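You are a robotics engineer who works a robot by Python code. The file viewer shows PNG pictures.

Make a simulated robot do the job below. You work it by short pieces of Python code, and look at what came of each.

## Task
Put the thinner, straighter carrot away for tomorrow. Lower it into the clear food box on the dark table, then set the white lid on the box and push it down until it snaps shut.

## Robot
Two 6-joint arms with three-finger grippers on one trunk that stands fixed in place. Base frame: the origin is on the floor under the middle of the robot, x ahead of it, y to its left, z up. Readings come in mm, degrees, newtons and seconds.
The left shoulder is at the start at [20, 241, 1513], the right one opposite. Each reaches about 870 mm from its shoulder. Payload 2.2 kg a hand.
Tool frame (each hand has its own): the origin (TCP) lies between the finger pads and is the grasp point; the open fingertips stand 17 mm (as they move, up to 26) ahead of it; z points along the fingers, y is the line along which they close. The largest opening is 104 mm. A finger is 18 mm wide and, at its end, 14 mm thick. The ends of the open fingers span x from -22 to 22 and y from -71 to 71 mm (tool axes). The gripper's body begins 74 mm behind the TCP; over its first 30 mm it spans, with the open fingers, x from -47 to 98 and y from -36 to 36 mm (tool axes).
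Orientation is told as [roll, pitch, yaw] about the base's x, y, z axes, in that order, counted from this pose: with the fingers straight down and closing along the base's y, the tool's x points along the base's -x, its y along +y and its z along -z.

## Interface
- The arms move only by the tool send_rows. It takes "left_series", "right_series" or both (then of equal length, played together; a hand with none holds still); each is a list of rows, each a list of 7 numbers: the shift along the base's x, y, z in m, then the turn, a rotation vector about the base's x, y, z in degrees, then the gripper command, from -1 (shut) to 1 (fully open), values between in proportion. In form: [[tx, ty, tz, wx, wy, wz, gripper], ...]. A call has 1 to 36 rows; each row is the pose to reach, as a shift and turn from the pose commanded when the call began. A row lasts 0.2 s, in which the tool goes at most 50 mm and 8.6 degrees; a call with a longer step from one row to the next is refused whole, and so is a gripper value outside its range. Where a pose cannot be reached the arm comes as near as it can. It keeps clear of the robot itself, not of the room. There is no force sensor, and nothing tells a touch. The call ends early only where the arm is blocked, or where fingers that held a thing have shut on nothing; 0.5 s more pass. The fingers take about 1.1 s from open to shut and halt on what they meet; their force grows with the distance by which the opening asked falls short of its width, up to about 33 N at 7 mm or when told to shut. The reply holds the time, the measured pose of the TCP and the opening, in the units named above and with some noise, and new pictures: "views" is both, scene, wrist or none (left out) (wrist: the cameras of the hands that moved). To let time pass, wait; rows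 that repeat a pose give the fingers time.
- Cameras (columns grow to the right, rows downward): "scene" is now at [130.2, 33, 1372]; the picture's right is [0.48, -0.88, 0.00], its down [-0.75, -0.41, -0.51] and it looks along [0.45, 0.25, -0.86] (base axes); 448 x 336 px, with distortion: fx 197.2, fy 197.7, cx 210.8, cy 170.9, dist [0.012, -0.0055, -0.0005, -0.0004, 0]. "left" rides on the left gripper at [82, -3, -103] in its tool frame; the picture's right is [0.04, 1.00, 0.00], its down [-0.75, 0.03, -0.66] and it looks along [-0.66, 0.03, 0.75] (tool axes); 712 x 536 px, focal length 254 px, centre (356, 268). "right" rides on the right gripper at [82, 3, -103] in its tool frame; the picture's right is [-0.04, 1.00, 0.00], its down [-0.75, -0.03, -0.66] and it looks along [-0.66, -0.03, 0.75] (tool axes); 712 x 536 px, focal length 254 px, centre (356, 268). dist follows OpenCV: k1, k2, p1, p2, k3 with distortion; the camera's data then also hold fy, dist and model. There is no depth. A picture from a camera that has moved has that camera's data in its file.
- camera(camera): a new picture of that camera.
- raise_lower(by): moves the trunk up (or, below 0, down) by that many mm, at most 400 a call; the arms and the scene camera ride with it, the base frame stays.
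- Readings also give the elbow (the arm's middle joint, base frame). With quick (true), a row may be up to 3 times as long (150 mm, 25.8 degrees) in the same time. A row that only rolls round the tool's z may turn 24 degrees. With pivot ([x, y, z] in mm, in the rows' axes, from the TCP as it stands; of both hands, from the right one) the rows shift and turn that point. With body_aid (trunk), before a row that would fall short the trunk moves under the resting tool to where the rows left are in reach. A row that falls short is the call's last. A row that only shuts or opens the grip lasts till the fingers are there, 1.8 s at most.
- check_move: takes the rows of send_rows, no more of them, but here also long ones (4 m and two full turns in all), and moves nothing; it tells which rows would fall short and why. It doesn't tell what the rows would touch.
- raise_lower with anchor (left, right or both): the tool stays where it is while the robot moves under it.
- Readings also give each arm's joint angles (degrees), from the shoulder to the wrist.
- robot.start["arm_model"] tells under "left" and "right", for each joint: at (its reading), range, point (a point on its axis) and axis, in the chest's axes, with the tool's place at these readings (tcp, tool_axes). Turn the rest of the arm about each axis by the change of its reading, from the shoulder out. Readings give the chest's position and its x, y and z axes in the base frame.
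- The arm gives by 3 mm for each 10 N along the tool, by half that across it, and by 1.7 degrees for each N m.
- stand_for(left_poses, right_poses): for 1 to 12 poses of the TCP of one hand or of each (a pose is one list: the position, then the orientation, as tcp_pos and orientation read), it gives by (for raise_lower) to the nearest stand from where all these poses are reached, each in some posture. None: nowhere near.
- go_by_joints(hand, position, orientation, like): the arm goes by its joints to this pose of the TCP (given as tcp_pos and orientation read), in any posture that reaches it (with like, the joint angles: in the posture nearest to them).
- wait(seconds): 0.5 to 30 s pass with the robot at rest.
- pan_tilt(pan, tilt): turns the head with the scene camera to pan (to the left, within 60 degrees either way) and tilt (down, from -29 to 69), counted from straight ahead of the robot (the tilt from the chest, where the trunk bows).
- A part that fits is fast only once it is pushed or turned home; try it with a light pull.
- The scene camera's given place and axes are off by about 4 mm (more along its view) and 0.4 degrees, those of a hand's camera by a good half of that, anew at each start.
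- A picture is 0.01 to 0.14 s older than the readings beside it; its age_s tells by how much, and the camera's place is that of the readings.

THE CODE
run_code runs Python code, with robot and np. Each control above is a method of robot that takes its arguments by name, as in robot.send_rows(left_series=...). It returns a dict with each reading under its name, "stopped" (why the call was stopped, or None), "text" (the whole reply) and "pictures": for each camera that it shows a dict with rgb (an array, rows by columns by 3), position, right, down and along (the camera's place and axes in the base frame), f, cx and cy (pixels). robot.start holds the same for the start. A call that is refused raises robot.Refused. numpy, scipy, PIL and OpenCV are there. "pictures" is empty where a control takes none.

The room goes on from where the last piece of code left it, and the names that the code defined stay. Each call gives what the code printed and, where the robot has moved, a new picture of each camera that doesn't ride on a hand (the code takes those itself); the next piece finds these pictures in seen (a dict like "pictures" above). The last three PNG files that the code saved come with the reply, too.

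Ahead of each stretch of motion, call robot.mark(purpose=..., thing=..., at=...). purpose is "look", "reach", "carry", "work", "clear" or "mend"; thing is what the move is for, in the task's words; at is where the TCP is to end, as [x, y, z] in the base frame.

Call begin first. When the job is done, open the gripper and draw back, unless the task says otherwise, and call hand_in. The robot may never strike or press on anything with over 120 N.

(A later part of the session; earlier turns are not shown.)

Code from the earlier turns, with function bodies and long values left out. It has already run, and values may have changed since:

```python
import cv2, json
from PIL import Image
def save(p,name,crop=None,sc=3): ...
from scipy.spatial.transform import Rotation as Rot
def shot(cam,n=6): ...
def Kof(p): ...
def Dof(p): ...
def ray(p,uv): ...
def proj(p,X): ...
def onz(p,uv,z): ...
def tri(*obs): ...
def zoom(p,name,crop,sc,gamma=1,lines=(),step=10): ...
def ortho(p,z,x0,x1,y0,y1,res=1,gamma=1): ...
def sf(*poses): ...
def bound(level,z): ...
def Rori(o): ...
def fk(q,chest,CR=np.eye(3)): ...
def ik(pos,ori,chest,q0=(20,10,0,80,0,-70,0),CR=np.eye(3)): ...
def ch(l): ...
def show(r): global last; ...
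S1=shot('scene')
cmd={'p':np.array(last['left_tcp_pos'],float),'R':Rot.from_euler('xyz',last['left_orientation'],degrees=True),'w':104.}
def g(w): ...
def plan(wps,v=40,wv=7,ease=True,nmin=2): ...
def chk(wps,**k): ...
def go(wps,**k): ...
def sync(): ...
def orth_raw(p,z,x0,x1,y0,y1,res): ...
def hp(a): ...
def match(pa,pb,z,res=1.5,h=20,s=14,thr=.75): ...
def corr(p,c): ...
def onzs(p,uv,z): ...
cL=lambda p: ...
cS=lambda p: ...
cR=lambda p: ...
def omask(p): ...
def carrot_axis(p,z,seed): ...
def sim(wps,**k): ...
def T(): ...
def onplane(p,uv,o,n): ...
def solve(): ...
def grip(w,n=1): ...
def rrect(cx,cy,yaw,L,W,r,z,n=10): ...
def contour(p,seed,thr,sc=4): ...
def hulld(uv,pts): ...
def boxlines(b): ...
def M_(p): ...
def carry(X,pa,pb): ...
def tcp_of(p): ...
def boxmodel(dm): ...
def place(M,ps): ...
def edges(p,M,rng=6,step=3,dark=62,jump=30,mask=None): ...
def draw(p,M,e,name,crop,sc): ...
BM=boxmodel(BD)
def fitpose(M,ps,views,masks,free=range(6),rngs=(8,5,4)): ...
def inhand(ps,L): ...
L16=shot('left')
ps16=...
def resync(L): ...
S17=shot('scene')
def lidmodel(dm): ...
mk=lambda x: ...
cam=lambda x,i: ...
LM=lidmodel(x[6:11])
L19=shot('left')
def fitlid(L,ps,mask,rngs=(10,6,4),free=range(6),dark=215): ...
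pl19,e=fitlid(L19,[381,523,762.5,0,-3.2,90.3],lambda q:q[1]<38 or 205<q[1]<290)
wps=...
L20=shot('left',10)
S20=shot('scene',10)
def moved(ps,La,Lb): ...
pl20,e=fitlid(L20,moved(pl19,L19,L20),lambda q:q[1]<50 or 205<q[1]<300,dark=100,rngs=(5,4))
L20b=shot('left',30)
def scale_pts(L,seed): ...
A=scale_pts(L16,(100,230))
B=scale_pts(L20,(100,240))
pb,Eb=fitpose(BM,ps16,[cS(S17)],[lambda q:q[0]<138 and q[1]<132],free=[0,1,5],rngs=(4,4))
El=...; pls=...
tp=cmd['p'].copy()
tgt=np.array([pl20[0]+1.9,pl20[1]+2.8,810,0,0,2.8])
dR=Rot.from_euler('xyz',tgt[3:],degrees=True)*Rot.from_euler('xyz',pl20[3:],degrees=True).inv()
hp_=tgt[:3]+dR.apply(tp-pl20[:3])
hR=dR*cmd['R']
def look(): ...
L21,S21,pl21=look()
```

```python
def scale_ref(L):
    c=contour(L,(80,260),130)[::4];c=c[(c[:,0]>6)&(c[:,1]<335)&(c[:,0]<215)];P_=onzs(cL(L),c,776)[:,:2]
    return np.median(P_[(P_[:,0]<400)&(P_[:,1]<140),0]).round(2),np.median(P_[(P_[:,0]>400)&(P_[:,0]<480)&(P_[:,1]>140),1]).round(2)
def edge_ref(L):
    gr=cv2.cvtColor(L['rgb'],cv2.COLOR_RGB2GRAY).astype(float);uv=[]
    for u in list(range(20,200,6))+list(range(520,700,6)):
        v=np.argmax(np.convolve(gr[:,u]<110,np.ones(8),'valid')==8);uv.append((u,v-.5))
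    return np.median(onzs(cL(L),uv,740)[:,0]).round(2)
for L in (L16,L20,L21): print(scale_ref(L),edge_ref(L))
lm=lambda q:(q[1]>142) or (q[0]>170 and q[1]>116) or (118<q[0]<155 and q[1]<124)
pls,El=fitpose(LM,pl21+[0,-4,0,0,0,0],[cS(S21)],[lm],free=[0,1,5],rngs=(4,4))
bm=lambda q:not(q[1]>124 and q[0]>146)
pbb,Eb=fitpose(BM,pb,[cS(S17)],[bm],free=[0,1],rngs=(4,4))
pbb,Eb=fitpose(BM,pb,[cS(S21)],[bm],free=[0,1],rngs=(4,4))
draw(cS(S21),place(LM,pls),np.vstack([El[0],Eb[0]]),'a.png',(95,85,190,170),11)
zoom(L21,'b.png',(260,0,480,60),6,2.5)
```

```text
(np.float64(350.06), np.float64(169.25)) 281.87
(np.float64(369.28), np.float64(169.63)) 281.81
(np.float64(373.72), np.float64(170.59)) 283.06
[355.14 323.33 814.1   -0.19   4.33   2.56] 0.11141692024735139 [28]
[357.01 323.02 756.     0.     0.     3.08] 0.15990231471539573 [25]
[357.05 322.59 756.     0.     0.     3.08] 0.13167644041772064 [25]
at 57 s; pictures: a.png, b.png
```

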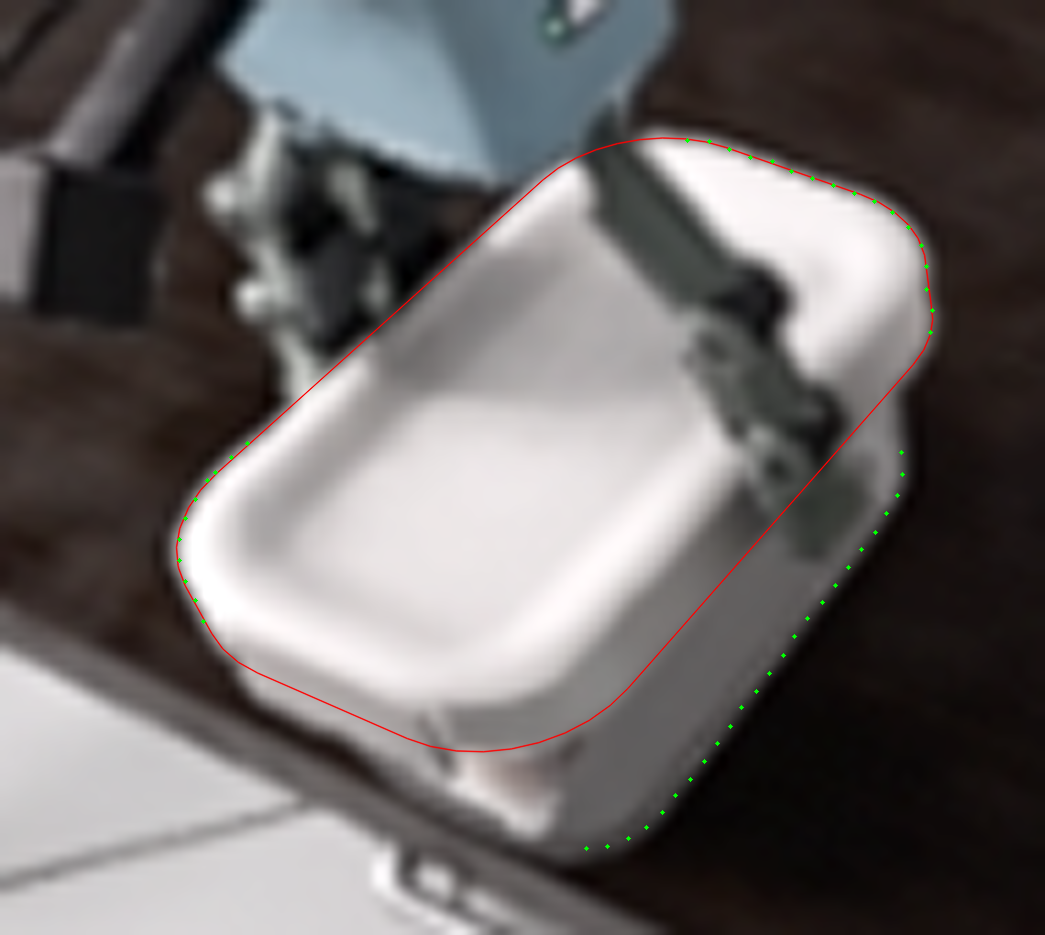

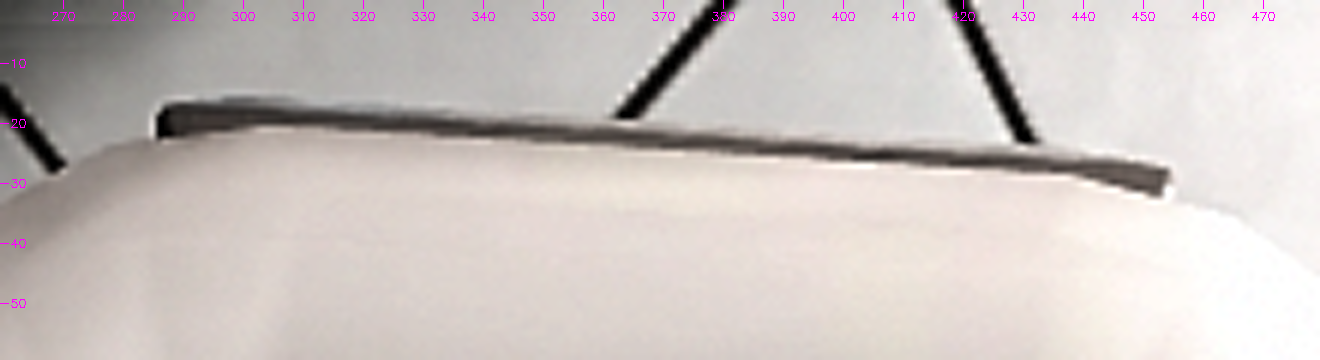

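```python
robot.mark(purpose='work',thing='white lid',at=[353.4,327,828])
go([((355,326.8,834.2),cmd['R'],80),((353.5,326.6,834.6),cmd['R'],80)],v=3,ease=False)
L22,S22,pl22=look();print(scale_ref(L22),edge_ref(L22))
def scenefit(S,pl):
    a,El=fitpose(LM,pl+[0,-4,0,0,0,0],[cS(S)],[lm],free=[0,1,5],rngs=(4,4))
    b,Eb=fitpose(BM,pb,[cS(S)],[bm],free=[0,1],rngs=(4,4))
    draw(cS(S),place(LM,a),np.vstack([El[0],Eb[0]]),'a.png',(95,85,190,170),9)
scenefit(S22,pl22)
```

```text
{'stopped': None, 't': 58.0, 'left_tcp_pos': [354.6, 326.7, 833.8], 'left_orientation': [0.5, -0.3, 2.6], 'left_grip_width': 96.2, 'left_joint angles': [-1.3, 18.1, 0.0, 108.8, 18.2, -105.2, 8.4], 'left_elbow': [41.0, 344.9, 989.6], 'right_tcp_pos': [484.8, -239.8, 840.8], 'chest position': [5.6, 0.1, 1316.8], 'chest axes': [[0.9998, 0.0, -0.0178], [0.0, 1.0, -0.0002], [0.0178, 0.0002, 0.9998]], 'trunk travel left (down, up)': [-509.0, 232.0]}
tcp (array([355.17, 327.56, 834.11]), array([ 0.48, -0.34,  2.63])) cmd [353.5 326.6 834.6]
[353.44 327.34 814.71  -0.57   4.1    2.6 ] 0.13080890260306433 150
in hand [ 1.85 -0.3  19.39]
(np.float64(373.06), np.float64(171.39)) 282.1
[353.52 324.1  814.71  -0.57   4.1    2.29] 0.12509019038370184 [29]
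[355.32 322.17 756.     0.     0.     3.08] 0.15477648127263421 [26]
at 58 s; pictures: scene, a.png
```

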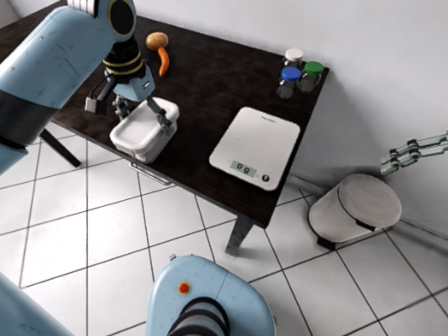

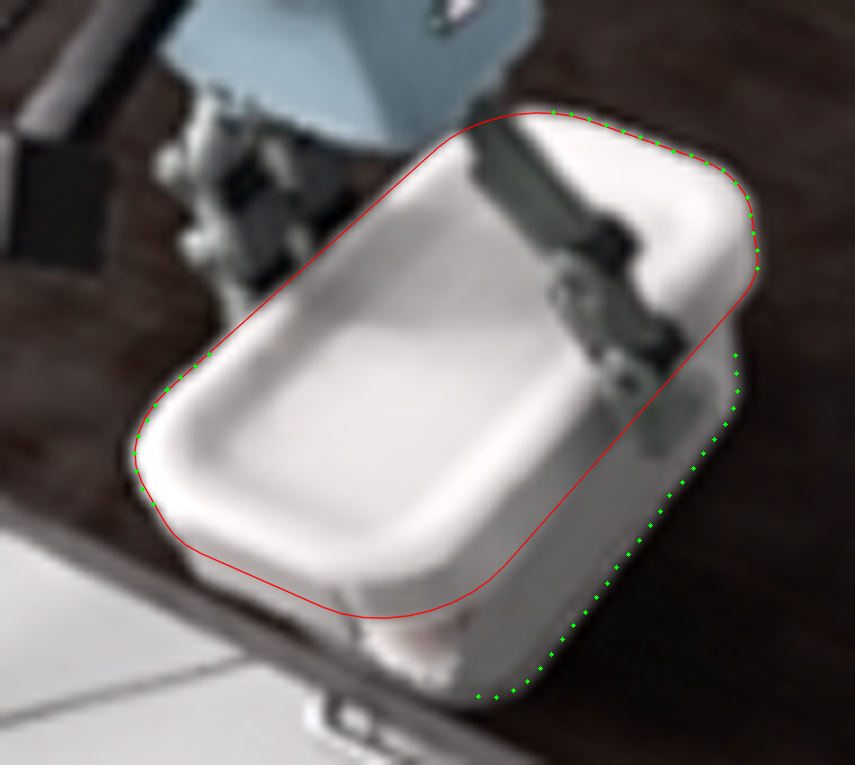

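```python
robot.mark(purpose='work',thing='white lid',at=[353,326.4,827.5])
hR=Rot.from_euler('y',-4.1,degrees=True)*cmd['R']
go([((353,326.4,827.5),hR,80)],v=2.5,wv=1.5,ease=False)
L23,S23,pl23=look();print(scale_ref(L23),edge_ref(L23));scenefit(S23,pl23)
```

```text
{'stopped': None, 't': 58.9, 'left_tcp_pos': [354.1, 326.7, 828.9], 'left_orientation': [0.7, -3.9, 2.6], 'left_grip_width': 96.0, 'left_joint angles': [-4.1, 18.4, 0.0, 110.4, 17.6, -100.5, 8.8], 'left_elbow': [27.0, 348.7, 991.5], 'right_tcp_pos': [484.6, -239.9, 840.8], 'chest position': [5.2, -0.2, 1317.0], 'chest axes': [[0.9998, -0.0001, -0.0175], [0.0001, 1.0, 0.0001], [0.0175, -0.0001, 0.9998]], 'trunk travel left (down, up)': [-509.0, 232.0]}
tcp (array([355.22, 326.76, 829.13]), array([ 0.62, -4.  ,  2.54])) cmd [353.  326.4 827.5]
[354.91 326.71 809.63  -0.46   0.1    2.6 ] 0.13446648119941074 152
in hand [ 1.67 -0.25 19.42]
(np.float64(374.32), np.float64(170.79)) 283.97
[352.26 322.83 809.63  -0.46   0.1    2.27] 0.11851028154329413 [29]
[354.79 321.63 756.     0.     0.     3.08] 0.15521744444164653 [26]
at 59 s; pictures: scene, a.png
```

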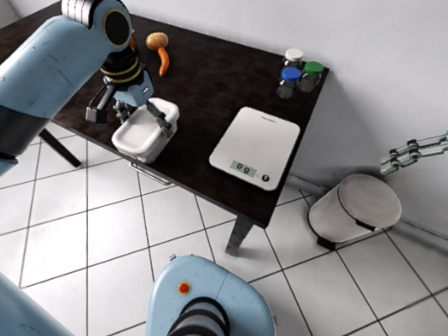

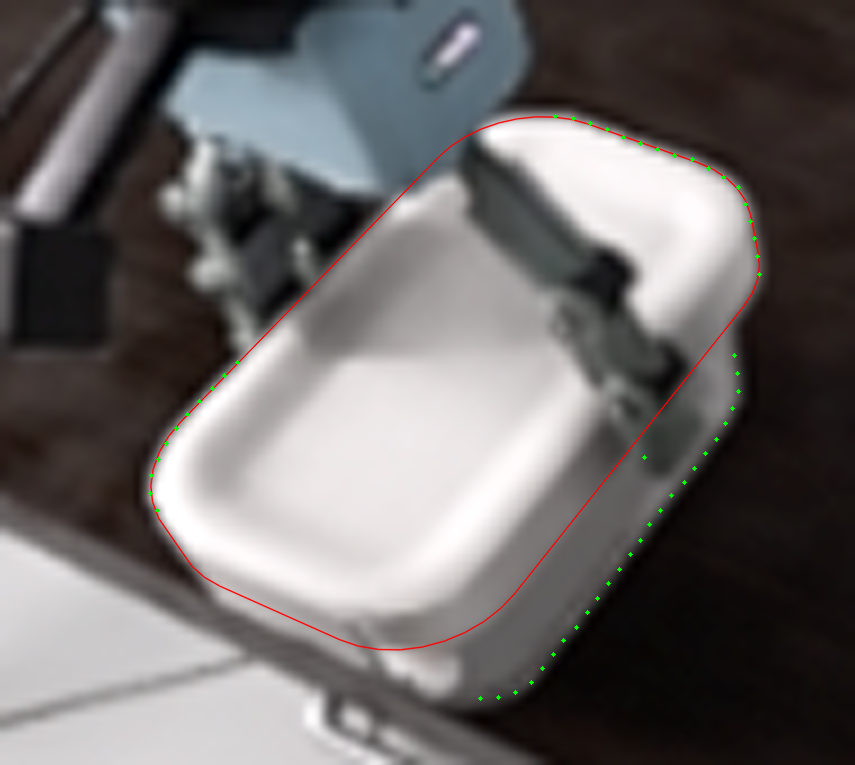

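```python
robot.mark(purpose='work',thing='white lid',at=[353,326.4,822])
go([((353,326.4,815),cmd['R'],80)],v=3,ease=False)
L24,S24,pl24=look();print(scale_ref(L24),edge_ref(L24));scenefit(S24,pl24);save(L24,'b.png',sc=2)
```

```text
{'stopped': None, 't': 60.4, 'left_tcp_pos': [353.9, 326.0, 823.6], 'left_orientation': [0.8, -4.0, 2.6], 'left_grip_width': 101.1, 'left_joint angles': [-4.0, 18.0, 0.0, 109.3, 17.1, -99.5, 8.3], 'left_elbow': [26.6, 346.0, 991.0], 'right_tcp_pos': [484.5, -240.7, 841.5], 'chest position': [3.1, -1.1, 1317.1], 'chest axes': [[0.9999, 0.0002, -0.0166], [-0.0002, 1.0, 0.0007], [0.0166, -0.0007, 0.9999]], 'trunk travel left (down, up)': [-509.0, 232.0]}
tcp (array([354.17, 325.86, 822.98]), array([ 0.66, -4.03,  2.55])) cmd [353.  326.4 815. ]
[353.53 325.78 807.51  -0.3    0.06   2.61] 0.13612345922780378 156
in hand [ 1.73 -0.23 15.38]
(np.float64(349.55), np.float64(170.8)) 282.82
[353.67 323.86 807.51  -0.3    0.06   2.62] 0.10368090039935396 [29]
[354.16 321.58 756.     0.     0.     3.08] 0.14277508584157772 [25]
at 60 s; pictures: scene, a.png, b.png
```

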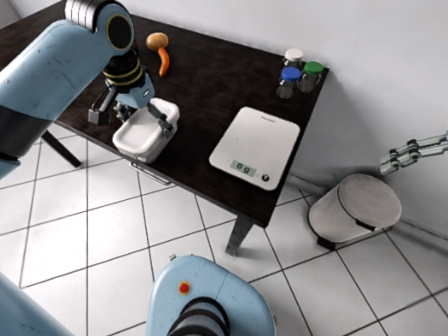

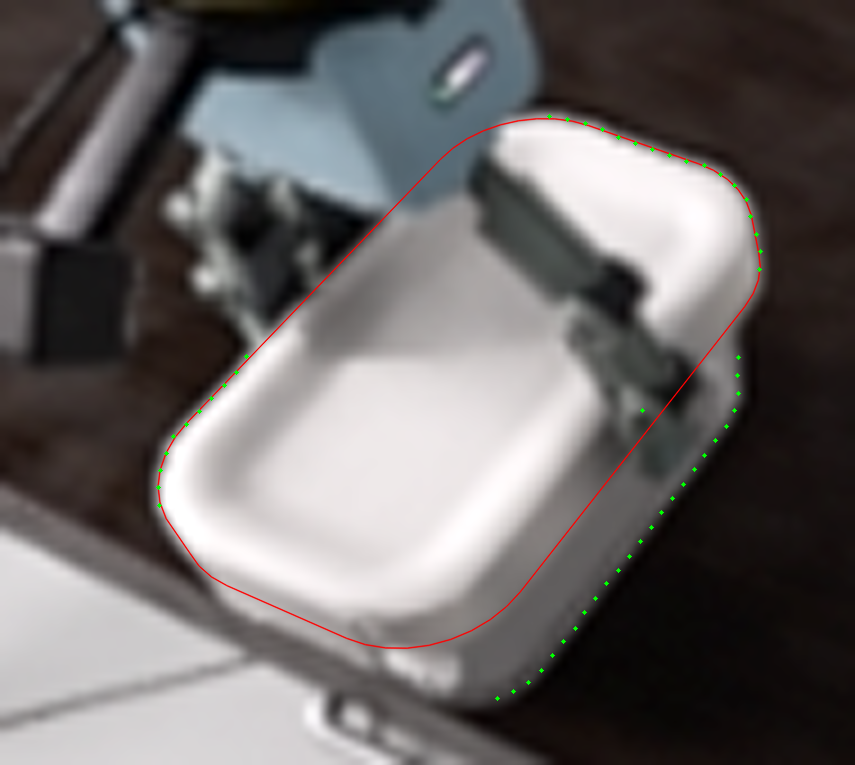

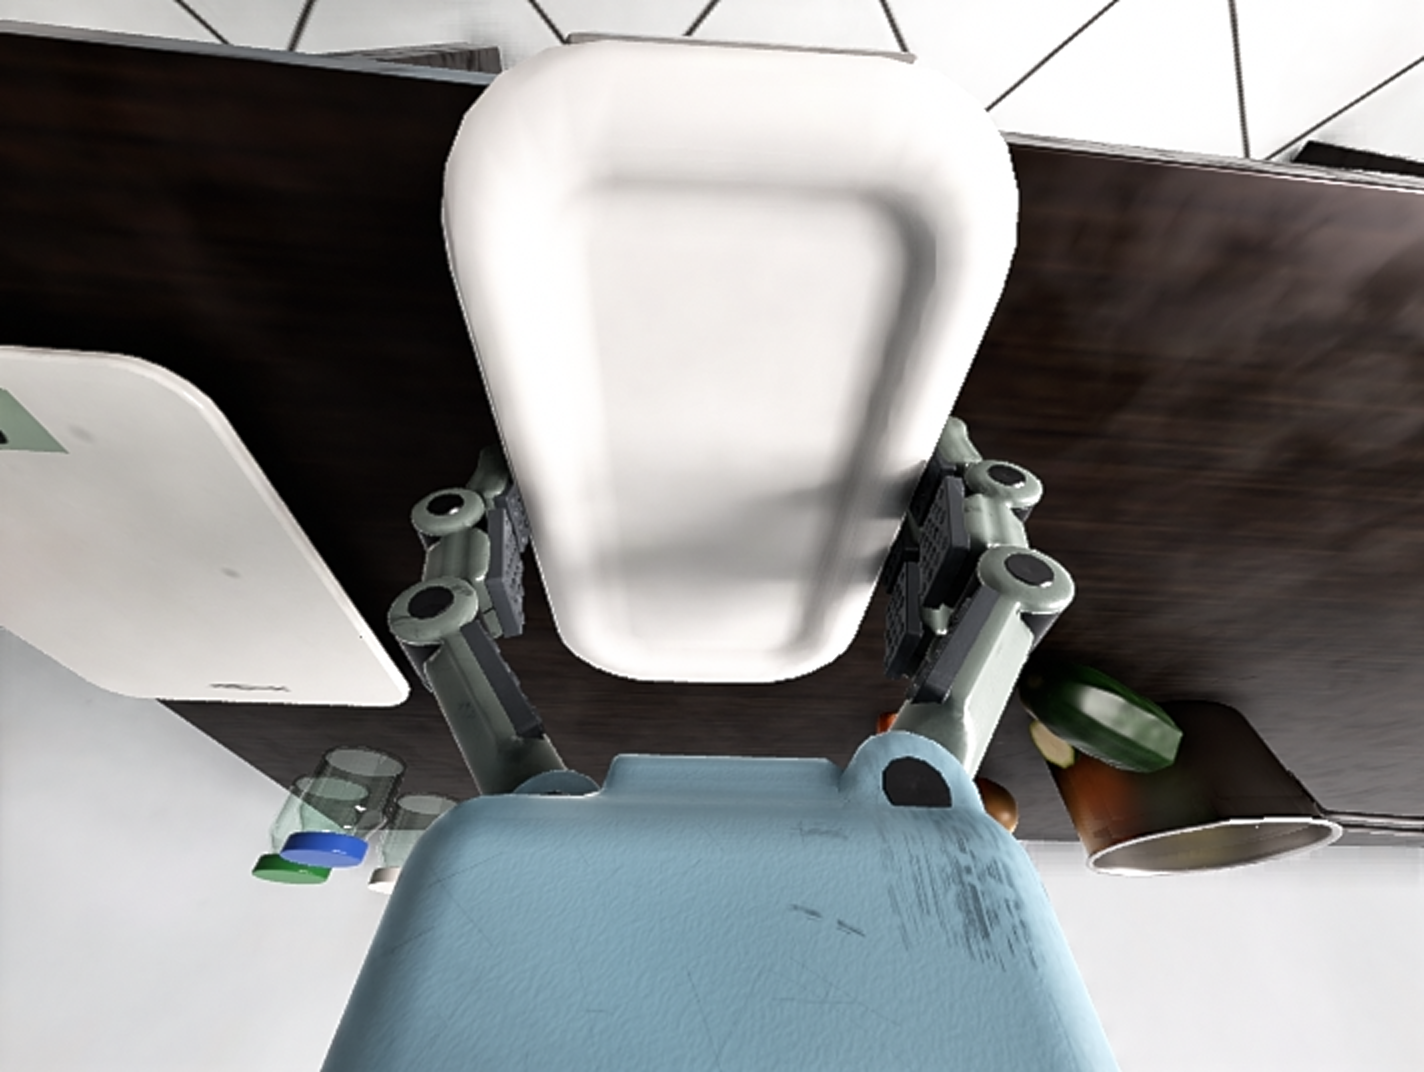

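```python
robot.mark(purpose='clear',thing='white lid',at=[353,326,850])
go([((353,326,827),cmd['R'],104)],v=5,ease=False)
L25,S25,pl25=look();print(scale_ref(L25),edge_ref(L25));scenefit(S25,pl25);save(L25,'b.png',sc=2)
```

```text
{'stopped': None, 't': 61.2, 'left_tcp_pos': [355.0, 327.2, 826.0], 'left_orientation': [0.4, -4.2, 2.5], 'left_grip_width': 104.1, 'left_joint angles': [-4.2, 18.4, 0.0, 110.1, 17.9, -99.7, 8.9], 'left_elbow': [25.0, 348.9, 992.6], 'right_tcp_pos': [486.1, -240.7, 841.0], 'chest position': [4.4, 0.8, 1317.6], 'chest axes': [[0.9998, -0.0002, -0.0178], [0.0002, 1.0, 0.0], [0.0178, 0.0, 0.9998]], 'trunk travel left (down, up)': [-509.0, 232.0]}
tcp (array([355.69, 327.39, 826.62]), array([ 0.33, -4.27,  2.69])) cmd [353. 326. 827.]
[354.58 327.65 808.24  -0.06   0.06   2.66] 0.1269037978179739 154
in hand [ 2.46  0.21 18.25]
(np.float64(375.74), np.float64(172.35)) 282.83
[352.97 322.99 808.24  -0.06   0.06   2.41] 0.10647962734486072 [28]
[355.33 321.31 756.     0.     0.     3.08] 0.14149010344328872 [25]
at 61 s; pictures: scene, a.png, b.png
```

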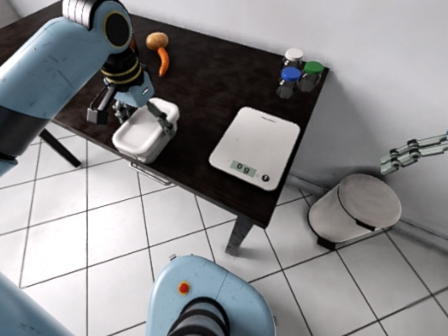

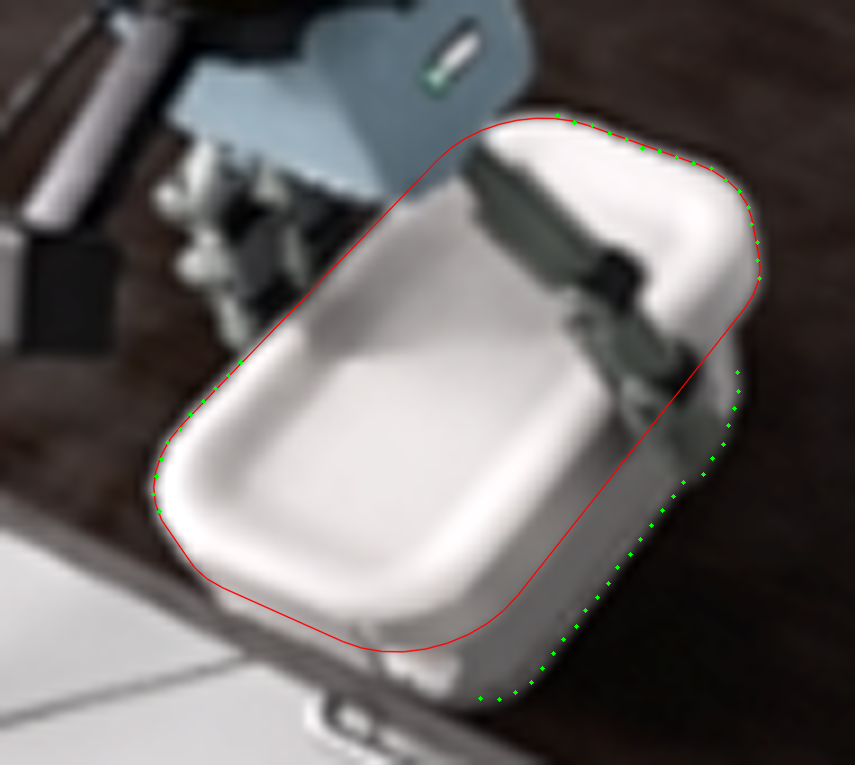

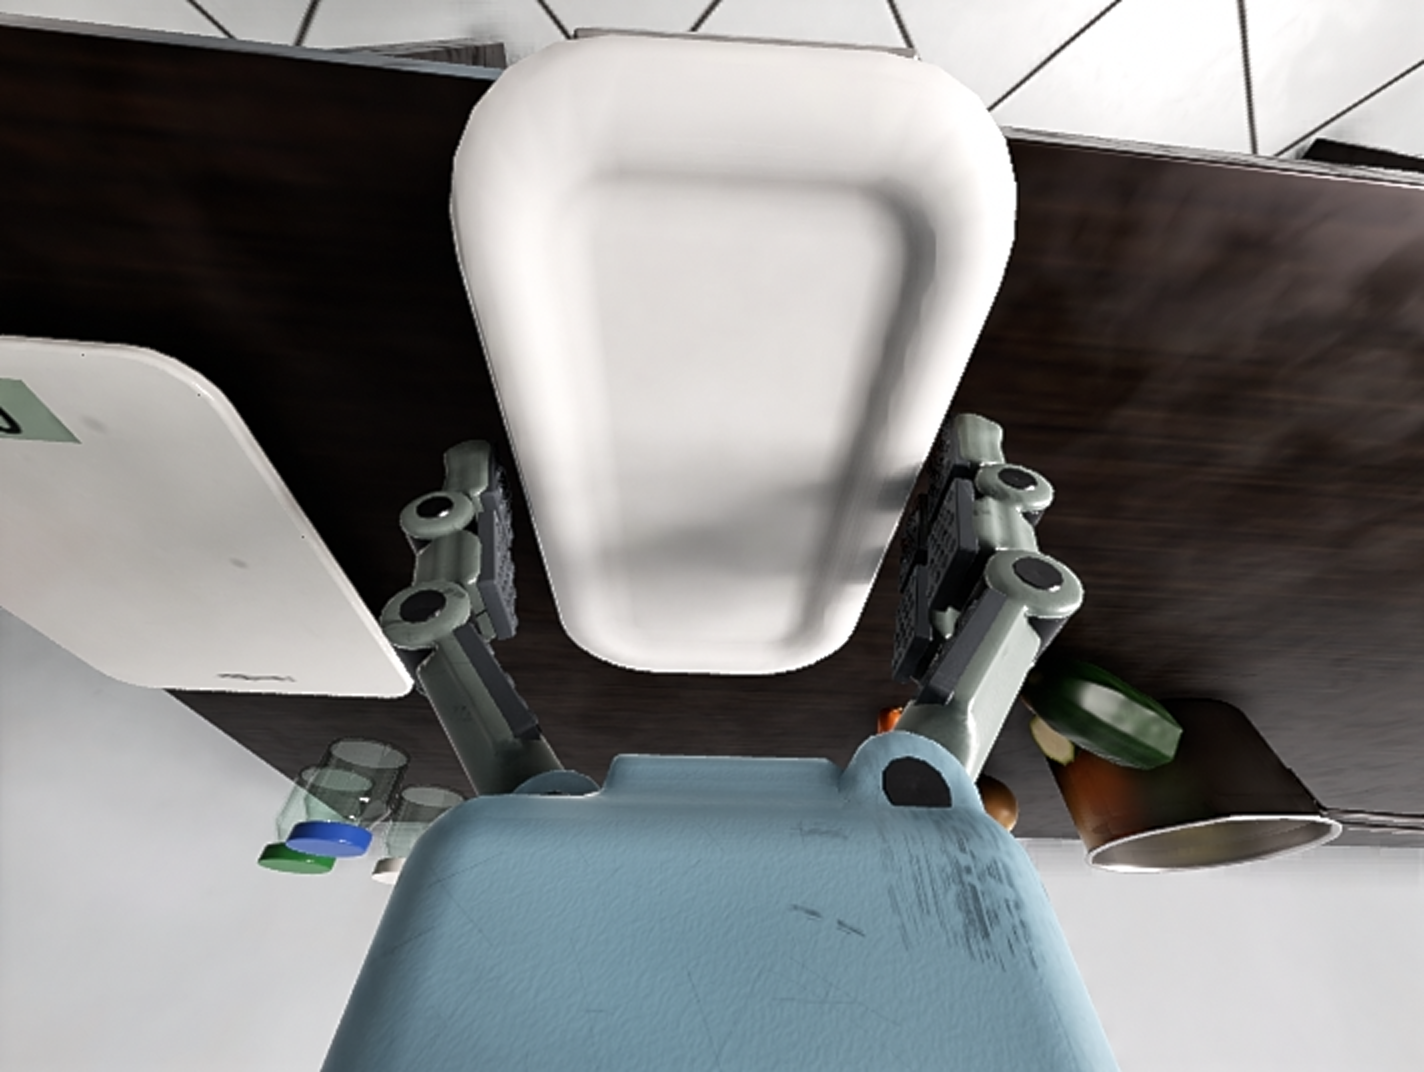

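```python
robot.mark(purpose='reach',thing='white lid',at=[353,326,857])
go([((352.5,326,851),(0.1,-.8,2.7),104),((352.5,326,857),(0,0,2.7),95)],v=10,ease=False)
grip(0)
def look():
    L=shot('left',3);S=shot('scene',6);print('tcp',tcp_of(L),'cmd',cmd['p'])
    ps,e=fitlid(L,pl25,lambda q:q[1]<85 or q[1]>215,dark=100,rngs=(12,6,4),free=[0,1,2,4,5]);print('in hand',inhand(ps,L)[0])
    draw(cL(L),place(LM,ps),e,'b.png',(180,10,560,370),3)
    return L,S,ps
L26,S26,pl26=look();scenefit(S26,pl26)
```

```text
{'stopped': None, 't': 62.6, 'left_tcp_pos': [353.1, 325.1, 856.2], 'left_orientation': [0.0, -0.2, 2.7], 'left_grip_width': 94.6, 'left_joint angles': [-0.8, 19.6, 0.0, 112.2, 20.7, -108.8, 10.4], 'left_elbow': [45.9, 355.7, 994.2], 'right_tcp_pos': [486.0, -240.6, 840.8], 'chest position': [4.5, 0.9, 1317.7], 'chest axes': [[0.9998, 0.0, -0.0178], [0.0, 1.0, -0.0001], [0.0178, 0.0001, 0.9998]], 'trunk travel left (down, up)': [-509.0, 232.0]}
{'stopped': None, 't': 63.8, 'left_tcp_pos': [353.1, 324.7, 856.2], 'left_orientation': [0.0, -0.2, 2.7], 'left_grip_width': 0.2, 'left_joint angles': [-0.7, 19.5, 0.0, 112.1, 20.7, -108.9, 10.3], 'left_elbow': [45.9, 355.7, 994.2], 'right_tcp_pos': [486.0, -240.7, 840.7], 'chest position': [4.4, 0.9, 1317.7], 'chest axes': [[0.9998, 0.0, -0.0178], [0.0, 1.0, 0.0], [0.0178, 0.0, 0.9998]], 'trunk travel left (down, up)': [-509.0, 232.0]}
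tcp (array([353.25, 326.53, 857.27]), array([-0.05, -0.25,  2.72])) cmd [352.5 326.  857. ]
[353.2  327.46 808.11  -0.06  -0.25   2.66] 0.13721054336986072 89
in hand [ 0.22  0.97 49.16]
[352.89 322.95 808.11  -0.06  -0.25   2.37] 0.12665804437962436 [28]
[354.04 321.37 756.     0.     0.     3.08] 0.12152455942458573 [25]
at 64 s; pictures: scene, b.png, a.png
```

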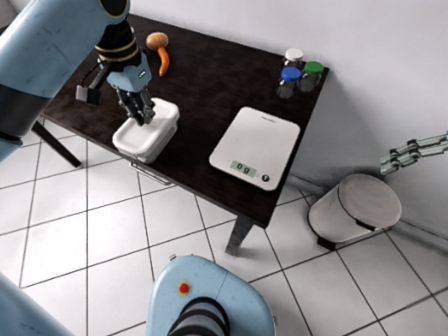

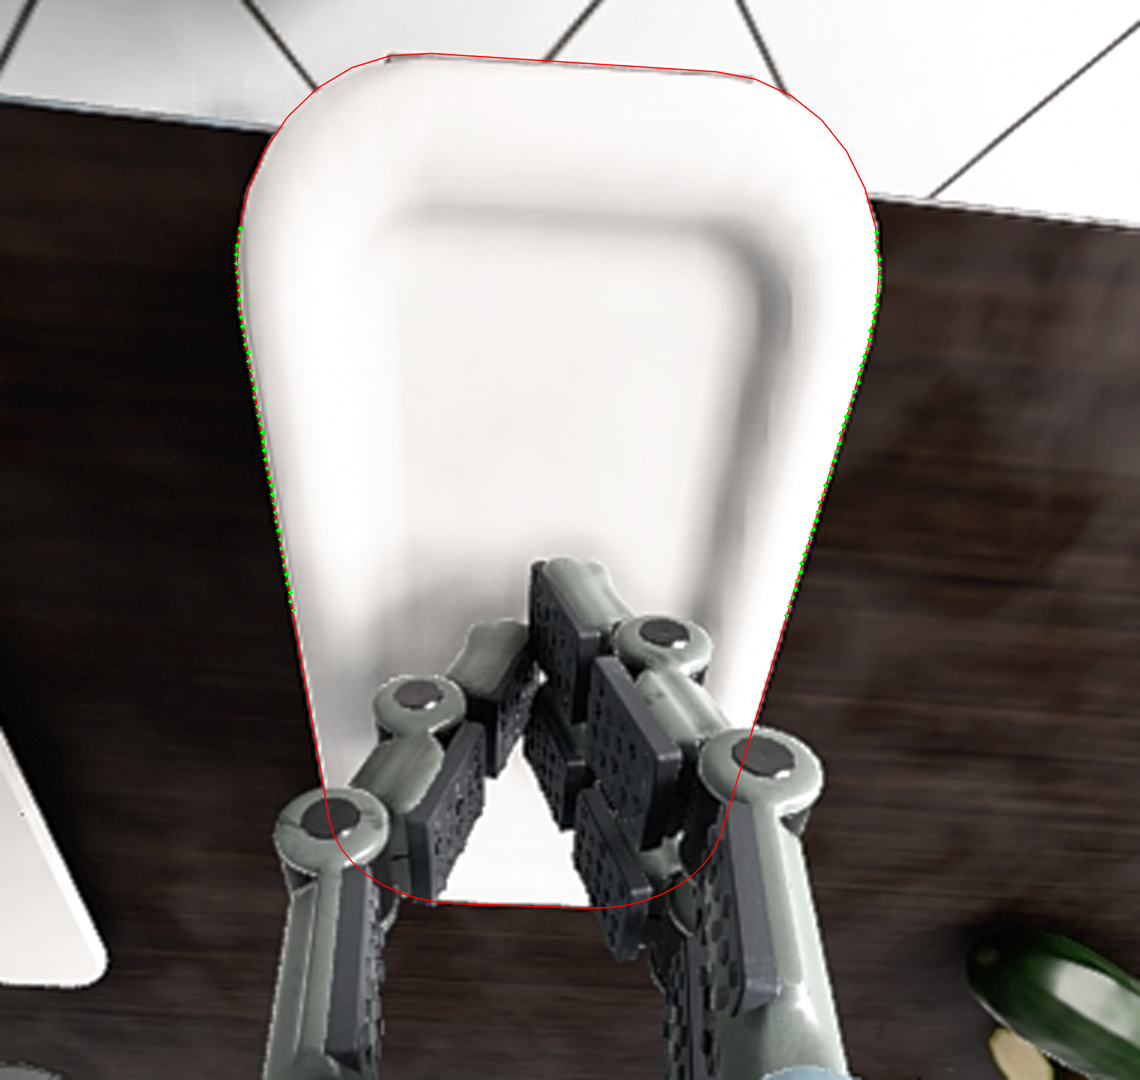

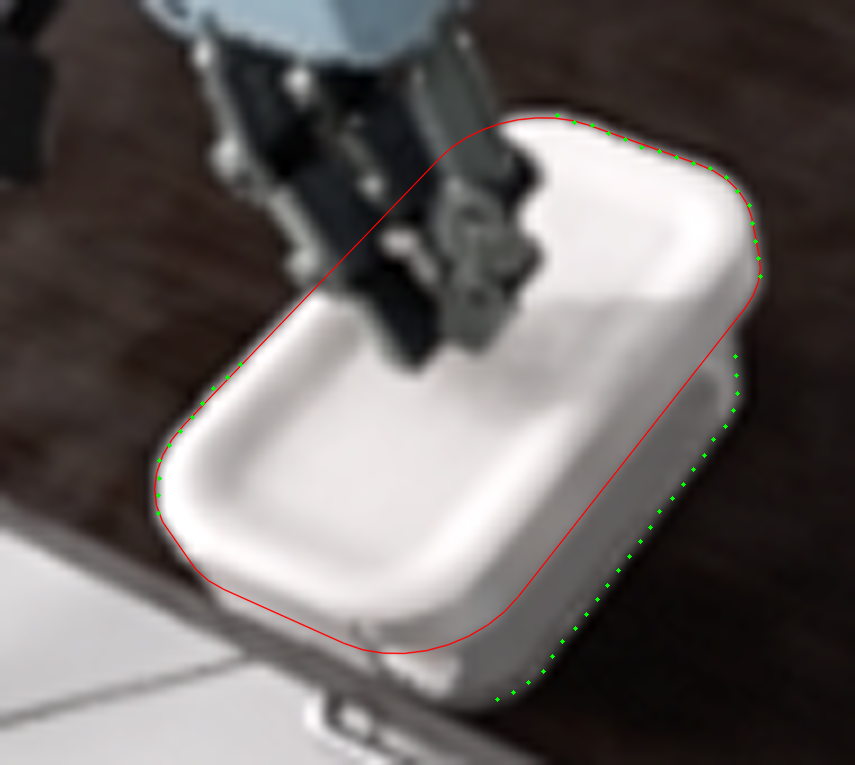

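```python
robot.mark(purpose='work',thing='white lid',at=[352.5,326.8,842])
go([((352.5,326.8,831),cmd['R'],0)],v=4.5,ease=False)
L27,S27,pl27=look();scenefit(S27,pl27)
```

```text
{'stopped': None, 't': 65.2, 'left_tcp_pos': [353.7, 327.0, 846.4], 'left_orientation': [0.4, -0.5, 2.7], 'left_grip_width': 0.2, 'left_joint angles': [-1.0, 18.9, 0.0, 110.3, 19.5, -106.8, 9.3], 'left_elbow': [43.8, 352.9, 990.4], 'right_tcp_pos': [483.7, -241.5, 841.2], 'chest position': [2.3, -0.8, 1318.7], 'chest axes': [[0.9999, 0.0002, -0.0154], [-0.0002, 1.0, 0.0016], [0.0154, -0.0016, 0.9999]], 'trunk travel left (down, up)': [-509.0, 232.0]}
tcp (array([352.94, 326.11, 847.99]), array([ 0.22, -0.54,  2.62])) cmd [352.5 326.8 831. ]
[352.72 326.38 808.65  -0.06  -0.13   2.55] 0.1267038924481767 89
in hand [ 0.57  0.13 39.34]
[352.31 322.6  808.65  -0.06  -0.13   2.52] 0.12057605866971244 [28]
[353.81 321.46 756.     0.     0.     3.08] 0.1270933599147952 [25]
at 65 s; pictures: scene, b.png, a.png
```

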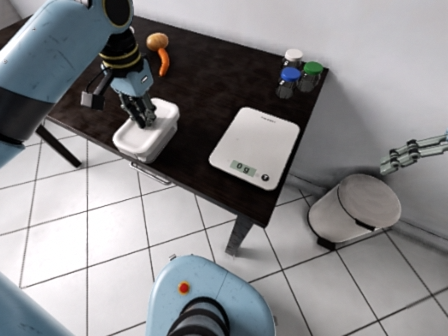

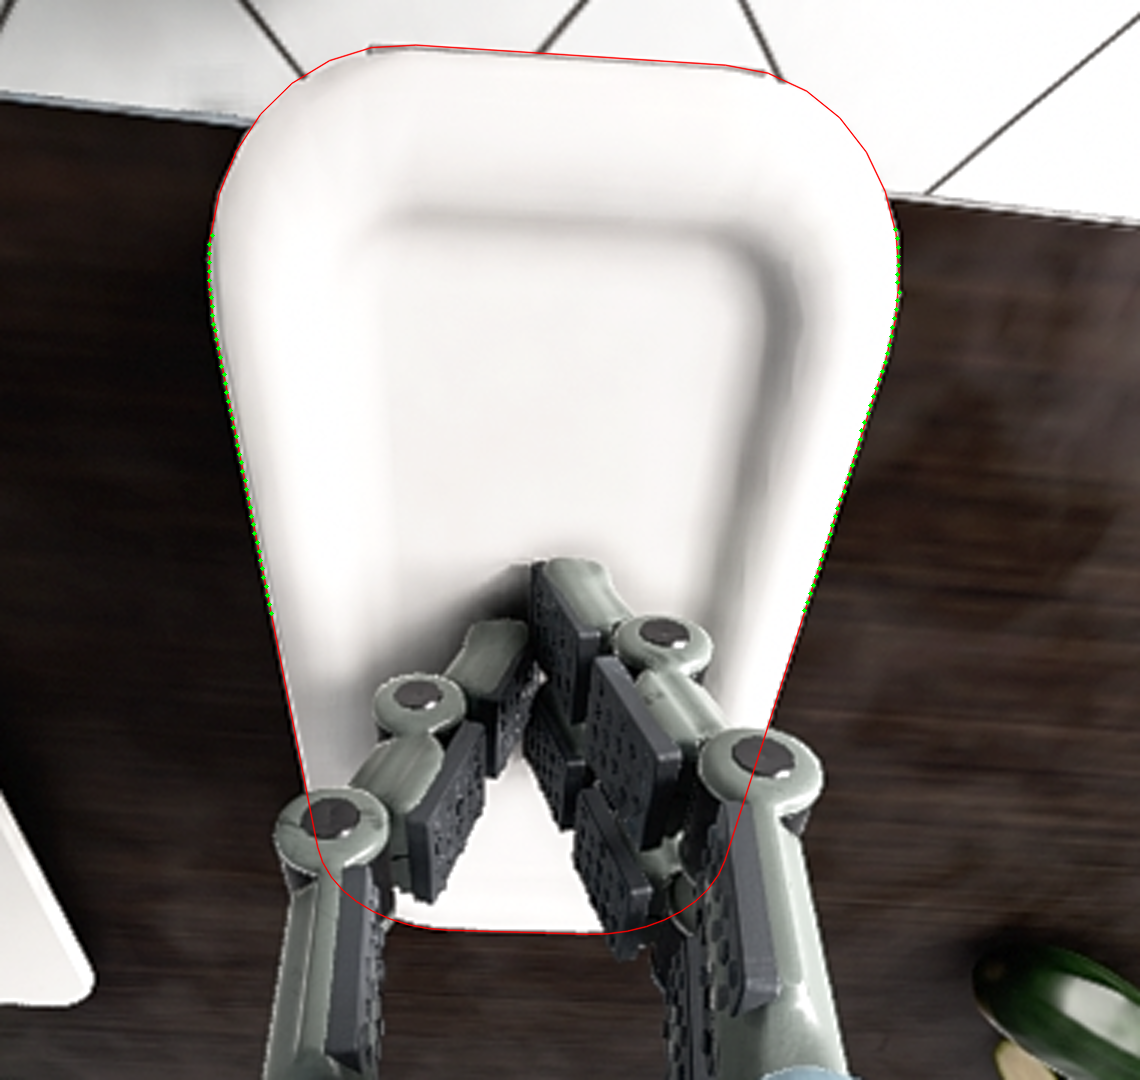

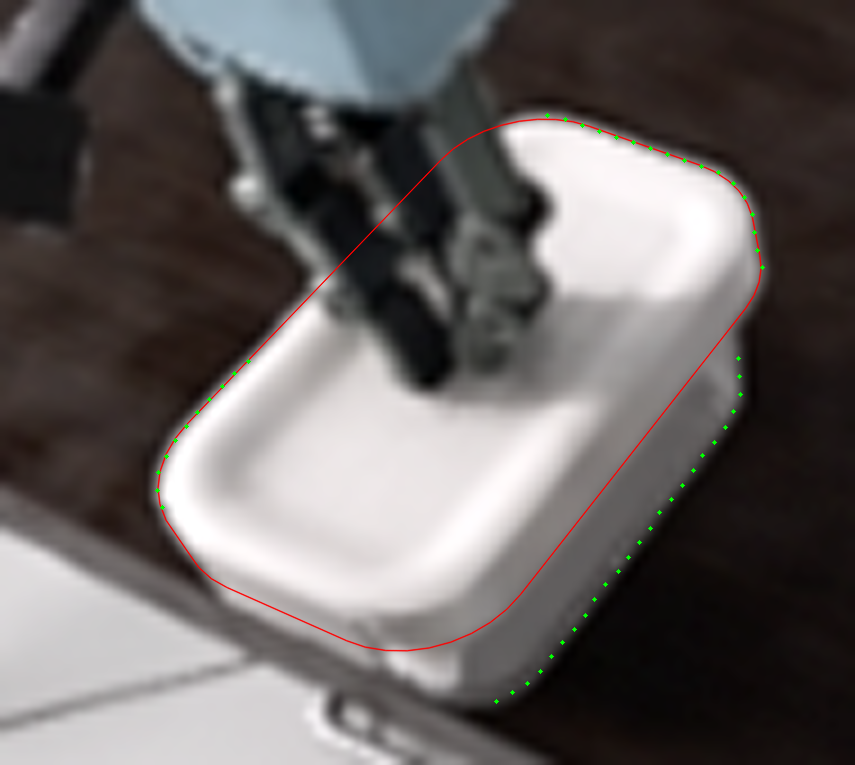

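```python
robot.mark(purpose='reach',thing='white lid',at=[352.7,326.6,827])
rows=[[0,0,(z-831)/1000,0,0,0,g(w)] for z,w in ((840,0),(850,0),(856,10),(858,104),(858,104),(858,104),(857,104),(855,104),(852,104))]
r=robot.send_rows(left_series=rows);show(r);cmd['p'][2]=852;cmd['w']=104
if r['left_grip_width']>102 and not r['stopped']:
    go([((352.5,326.6,827.5),cmd['R'],104)],v=14)
    L28,S28,pl28=look()
```

```text
{'stopped': None, 't': 67.6, 'left_tcp_pos': [352.8, 326.4, 852.6], 'left_orientation': [0.1, -0.1, 2.7], 'left_grip_width': 103.6, 'left_joint angles': [-0.9, 19.4, 0.0, 111.4, 20.4, -108.1, 10.0], 'left_elbow': [46.1, 354.3, 993.2], 'right_tcp_pos': [485.0, -240.4, 840.7], 'chest position': [5.0, -1.8, 1317.1], 'chest axes': [[0.9998, 0.0, -0.0179], [0.0, 1.0, -0.0001], [0.0179, 0.0001, 0.9998]], 'trunk travel left (down, up)': [-509.0, 232.0]}
{'stopped': None, 't': 68.7, 'left_tcp_pos': [353.7, 326.0, 827.7], 'left_orientation': [0.1, 0.0, 2.7], 'left_grip_width': 103.6, 'left_joint angles': [-1.7, 18.0, 0.0, 107.8, 18.5, -104.2, 8.2], 'left_elbow': [43.3, 346.7, 987.6], 'right_tcp_pos': [485.0, -240.3, 840.6], 'chest position': [5.1, -1.8, 1317.1], 'chest axes': [[0.9998, 0.0, -0.0179], [0.0, 1.0, -0.0001], [0.0179, 0.0001, 0.9998]], 'trunk travel left (down, up)': [-509.0, 232.0]}
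tcp (array([354.12, 326.75, 827.57]), array([ 0.03, -0.18,  2.64])) cmd [352.5 326.6 827.5]
[354.01 326.19 808.45  -0.06  -0.2    2.52] 0.11033563002587243 89
in hand [ 0.2  -0.56 19.12]
at 69 s; pictures: scene, b.png
```

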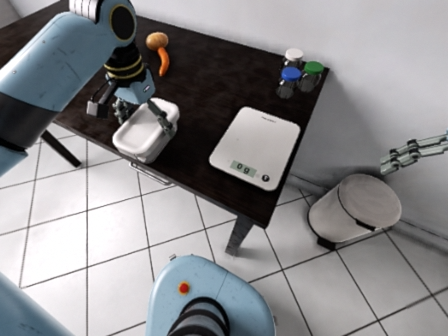

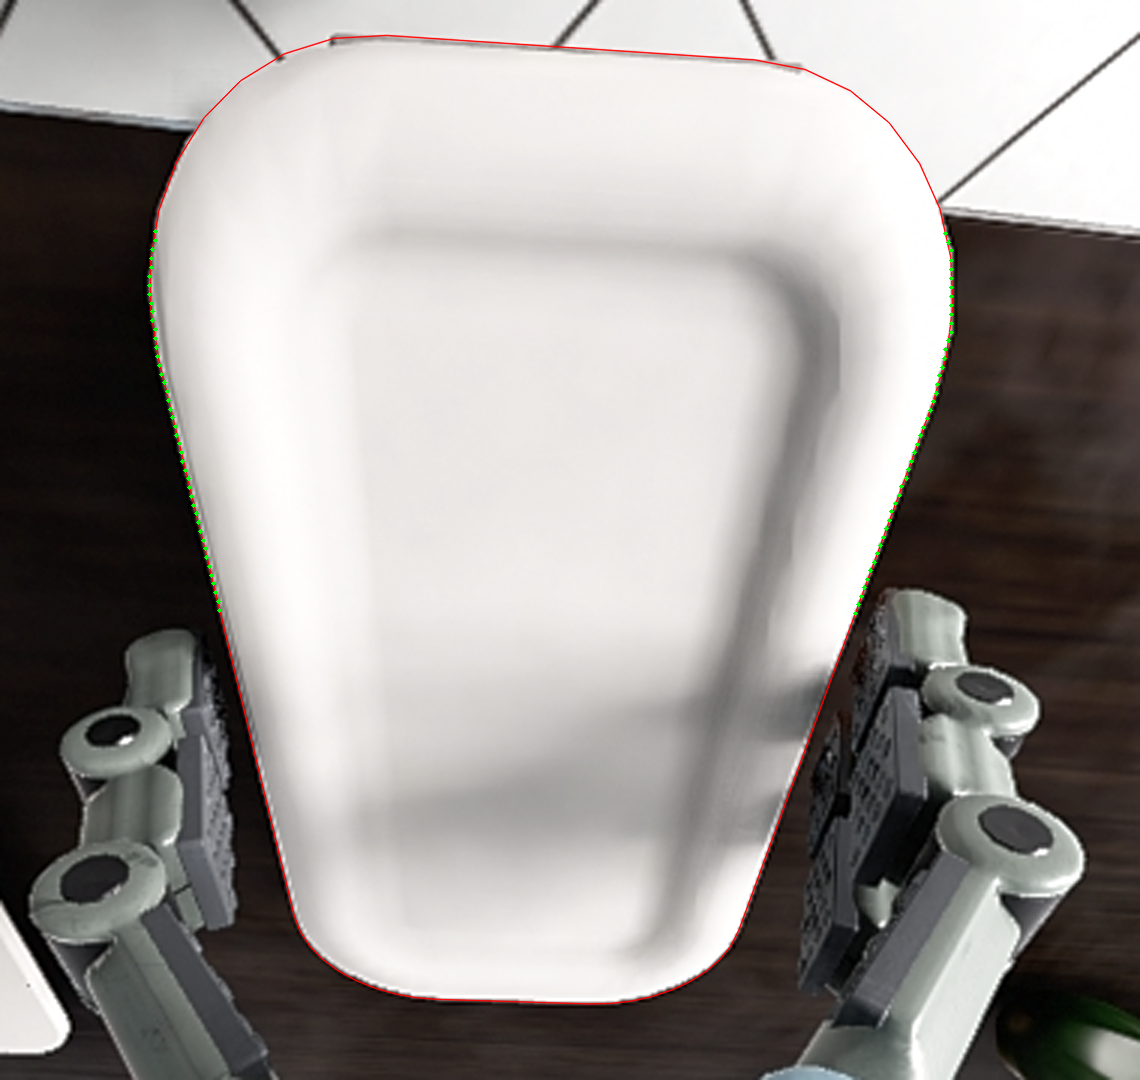

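```python
robot.mark(purpose='work',thing='white lid',at=[352.5,326.6,839])
grip(86)
S29=shot('scene',6)
go([((352.5,326.6,839),cmd['R'],86)],v=4,ease=False)
L30=shot('left',3);S30=shot('scene',6)
pl30,e=fitlid(L30,moved(pl28,L28,L30),lambda q:q[1]<85 or 205<q[1]<300,dark=100,rngs=(8,5,4))
pb29,_=fitpose(BM,[354,321.4,756,0,0,3.08],[cS(S29)],[bm],free=[0,1],rngs=(4,4))
pb30,_=fitpose(BM,pb29+[0,0,6,0,0,0],[cS(S30)],[bm],free=[2],rngs=(4,4,4))
f_=lambda S:cv2.resize((255*(S['rgb'][85:170,95:190]/255.)**.8).astype(np.uint8),None,fx=8,fy=8,interpolation=cv2.INTER_CUBIC)
Image.fromarray(np.hstack([f_(S29),f_(S30)])).save('a.png')
```

```text
{'stopped': None, 't': 69.5, 'left_tcp_pos': [353.9, 326.0, 827.7], 'left_orientation': [0.1, -0.1, 2.7], 'left_grip_width': 96.4, 'left_joint angles': [-1.6, 18.0, 0.0, 107.7, 18.5, -104.1, 8.2], 'left_elbow': [43.3, 346.7, 987.6], 'right_tcp_pos': [484.9, -240.3, 840.6], 'chest position': [5.0, -1.8, 1317.1], 'chest axes': [[0.9998, 0.0, -0.0178], [0.0, 1.0, -0.0001], [0.0178, 0.0001, 0.9998]], 'trunk travel left (down, up)': [-509.0, 232.0]}
{'stopped': None, 't': 70.5, 'left_tcp_pos': [355.3, 325.8, 838.6], 'left_orientation': [0.0, -0.1, 2.7], 'left_grip_width': 96.4, 'left_joint angles': [-1.2, 18.6, 0.0, 109.4, 19.3, -106.0, 9.0], 'left_elbow': [39.5, 348.3, 988.7], 'right_tcp_pos': [485.0, -240.3, 840.6], 'chest position': [5.1, -1.8, 1317.1], 'chest axes': [[0.9998, 0.0, -0.0179], [0.0, 1.0, -0.0001], [0.0179, 0.0001, 0.9998]], 'trunk travel left (down, up)': [-509.0, 232.0]}
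[354.66 327.63 819.18  -0.09   0.07   2.57] 0.13656090476001737 149
[353.87 321.8  756.     0.     0.     3.08] 0.09512007313807658 [25]
[353.87 321.8  767.92   0.     0.     3.08] 0.1258027731440592 [24]
at 71 s; pictures: scene, a.png
```

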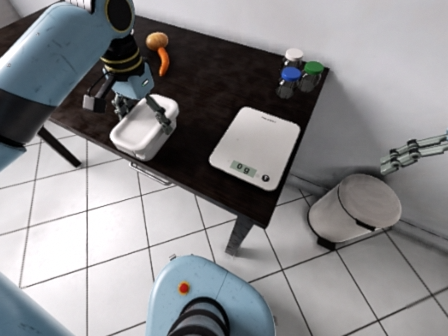

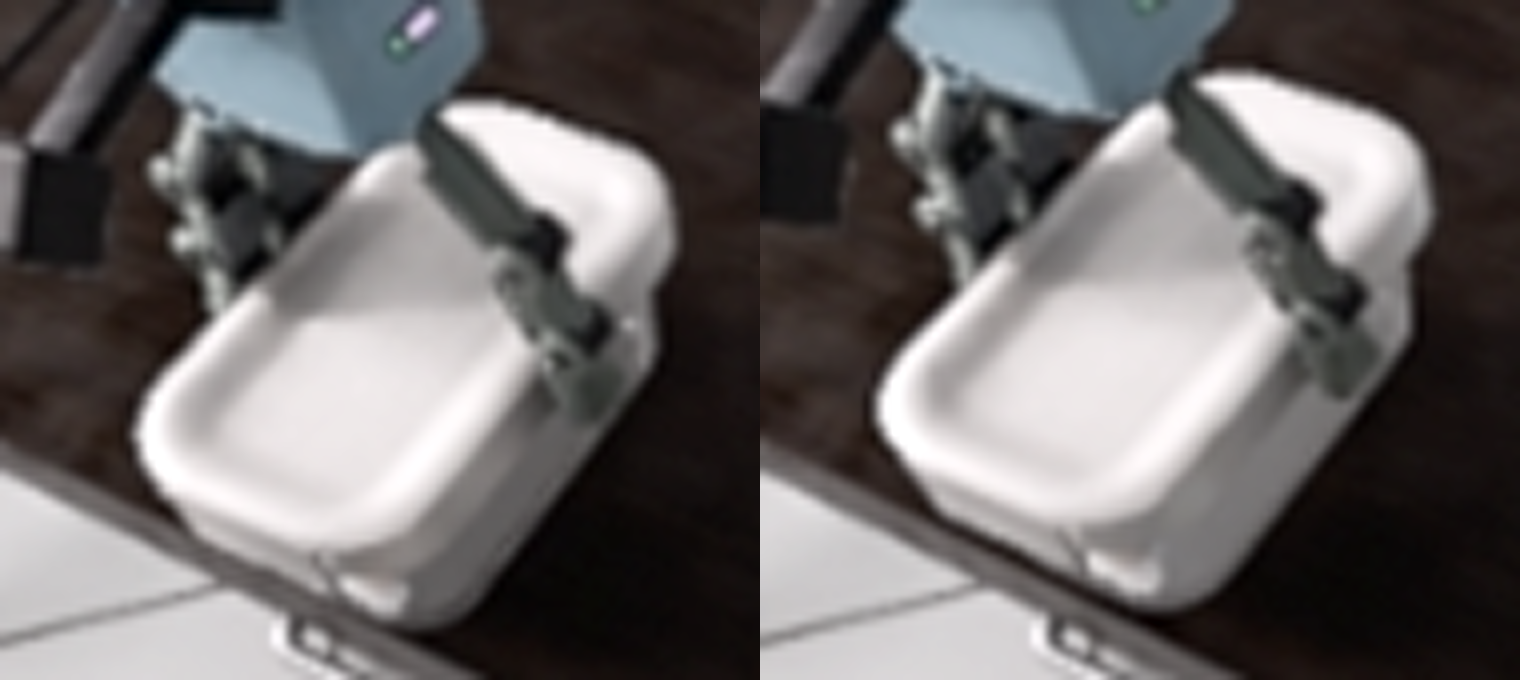

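```python
robot.mark(purpose='carry',thing='clear food box',at=[355,327,827])
go([((355,327,826.7),cmd['R'],86)],v=4.5,ease=False)
robot.mark(purpose='clear',thing='white lid',at=[320,420,950])
grip(104)
wps=[((354,328,868),(0,-2,2.7),104),((320,420,950),(0,-12,2.7),104)]
chk(wps,v=28)
go(wps,v=28)
L31=shot('left',3);S31=shot('scene',6)
pl31,e=fitlid(L31,pl28+[2,0,0,0,0,0],lambda q:q[1]>215 and q[0]<262,dark=70,rngs=(8,5,4))
save(L31,'a.png',sc=2)
Image.fromarray(np.vstack([cv2.resize(S['rgb'][10:230,30:350],None,fx=3,fy=3,interpolation=cv2.INTER_CUBIC) for S in (S1,S31)])).save('b.png')
```

```text
{'stopped': None, 't': 71.5, 'left_tcp_pos': [358.4, 327.3, 826.8], 'left_orientation': [0.1, -0.1, 2.7], 'left_grip_width': 96.4, 'left_joint angles': [-1.1, 17.8, 0.0, 107.2, 18.3, -104.2, 8.0], 'left_elbow': [43.0, 346.2, 988.8], 'right_tcp_pos': [484.9, -240.3, 840.6], 'chest position': [4.9, -1.9, 1317.1], 'chest axes': [[0.9998, 0.0, -0.0178], [0.0, 1.0, 0.0], [0.0178, 0.0, 0.9998]], 'trunk travel left (down, up)': [-509.0, 232.0]}
{'stopped': None, 't': 72.2, 'left_tcp_pos': [356.5, 326.0, 826.8], 'left_orientation': [0.1, 0.0, 2.7], 'left_grip_width': 104.0, 'left_joint angles': [-1.2, 17.7, 0.0, 107.1, 18.2, -104.1, 8.0], 'left_elbow': [43.0, 347.4, 988.4], 'right_tcp_pos': [485.0, -240.3, 840.6], 'chest position': [5.0, -1.8, 1317.1], 'chest axes': [[0.9998, 0.0, -0.0179], [0.0, 1.0, -0.0001], [0.0179, 0.0001, 0.9998]], 'trunk travel left (down, up)': [-509.0, 232.0]}
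9 every row is in reach
{'stopped': None, 't': 74.6, 'left_tcp_pos': [323.8, 419.2, 949.6], 'left_orientation': [0.0, -12.1, 2.8], 'left_grip_width': 104.0, 'left_joint angles': [-30.1, 88.3, 0.0, 127.5, 58.7, -58.5, 48.9], 'left_elbow': [45.1, 584.0, 1292.6], 'right_tcp_pos': [484.6, -240.2, 840.9], 'chest position': [4.7, 0.1, 1316.7], 'chest axes': [[0.9998, -0.0001, -0.0176], [0.0001, 1.0, -0.0005], [0.0176, 0.0005, 0.9998]], 'trunk travel left (down, up)': [-509.0, 232.0]}
[357.06 327.94 808.87  -1.25   0.12   2.75] 0.13231369628562106 157
at 75 s; pictures: scene, a.png, b.png
```

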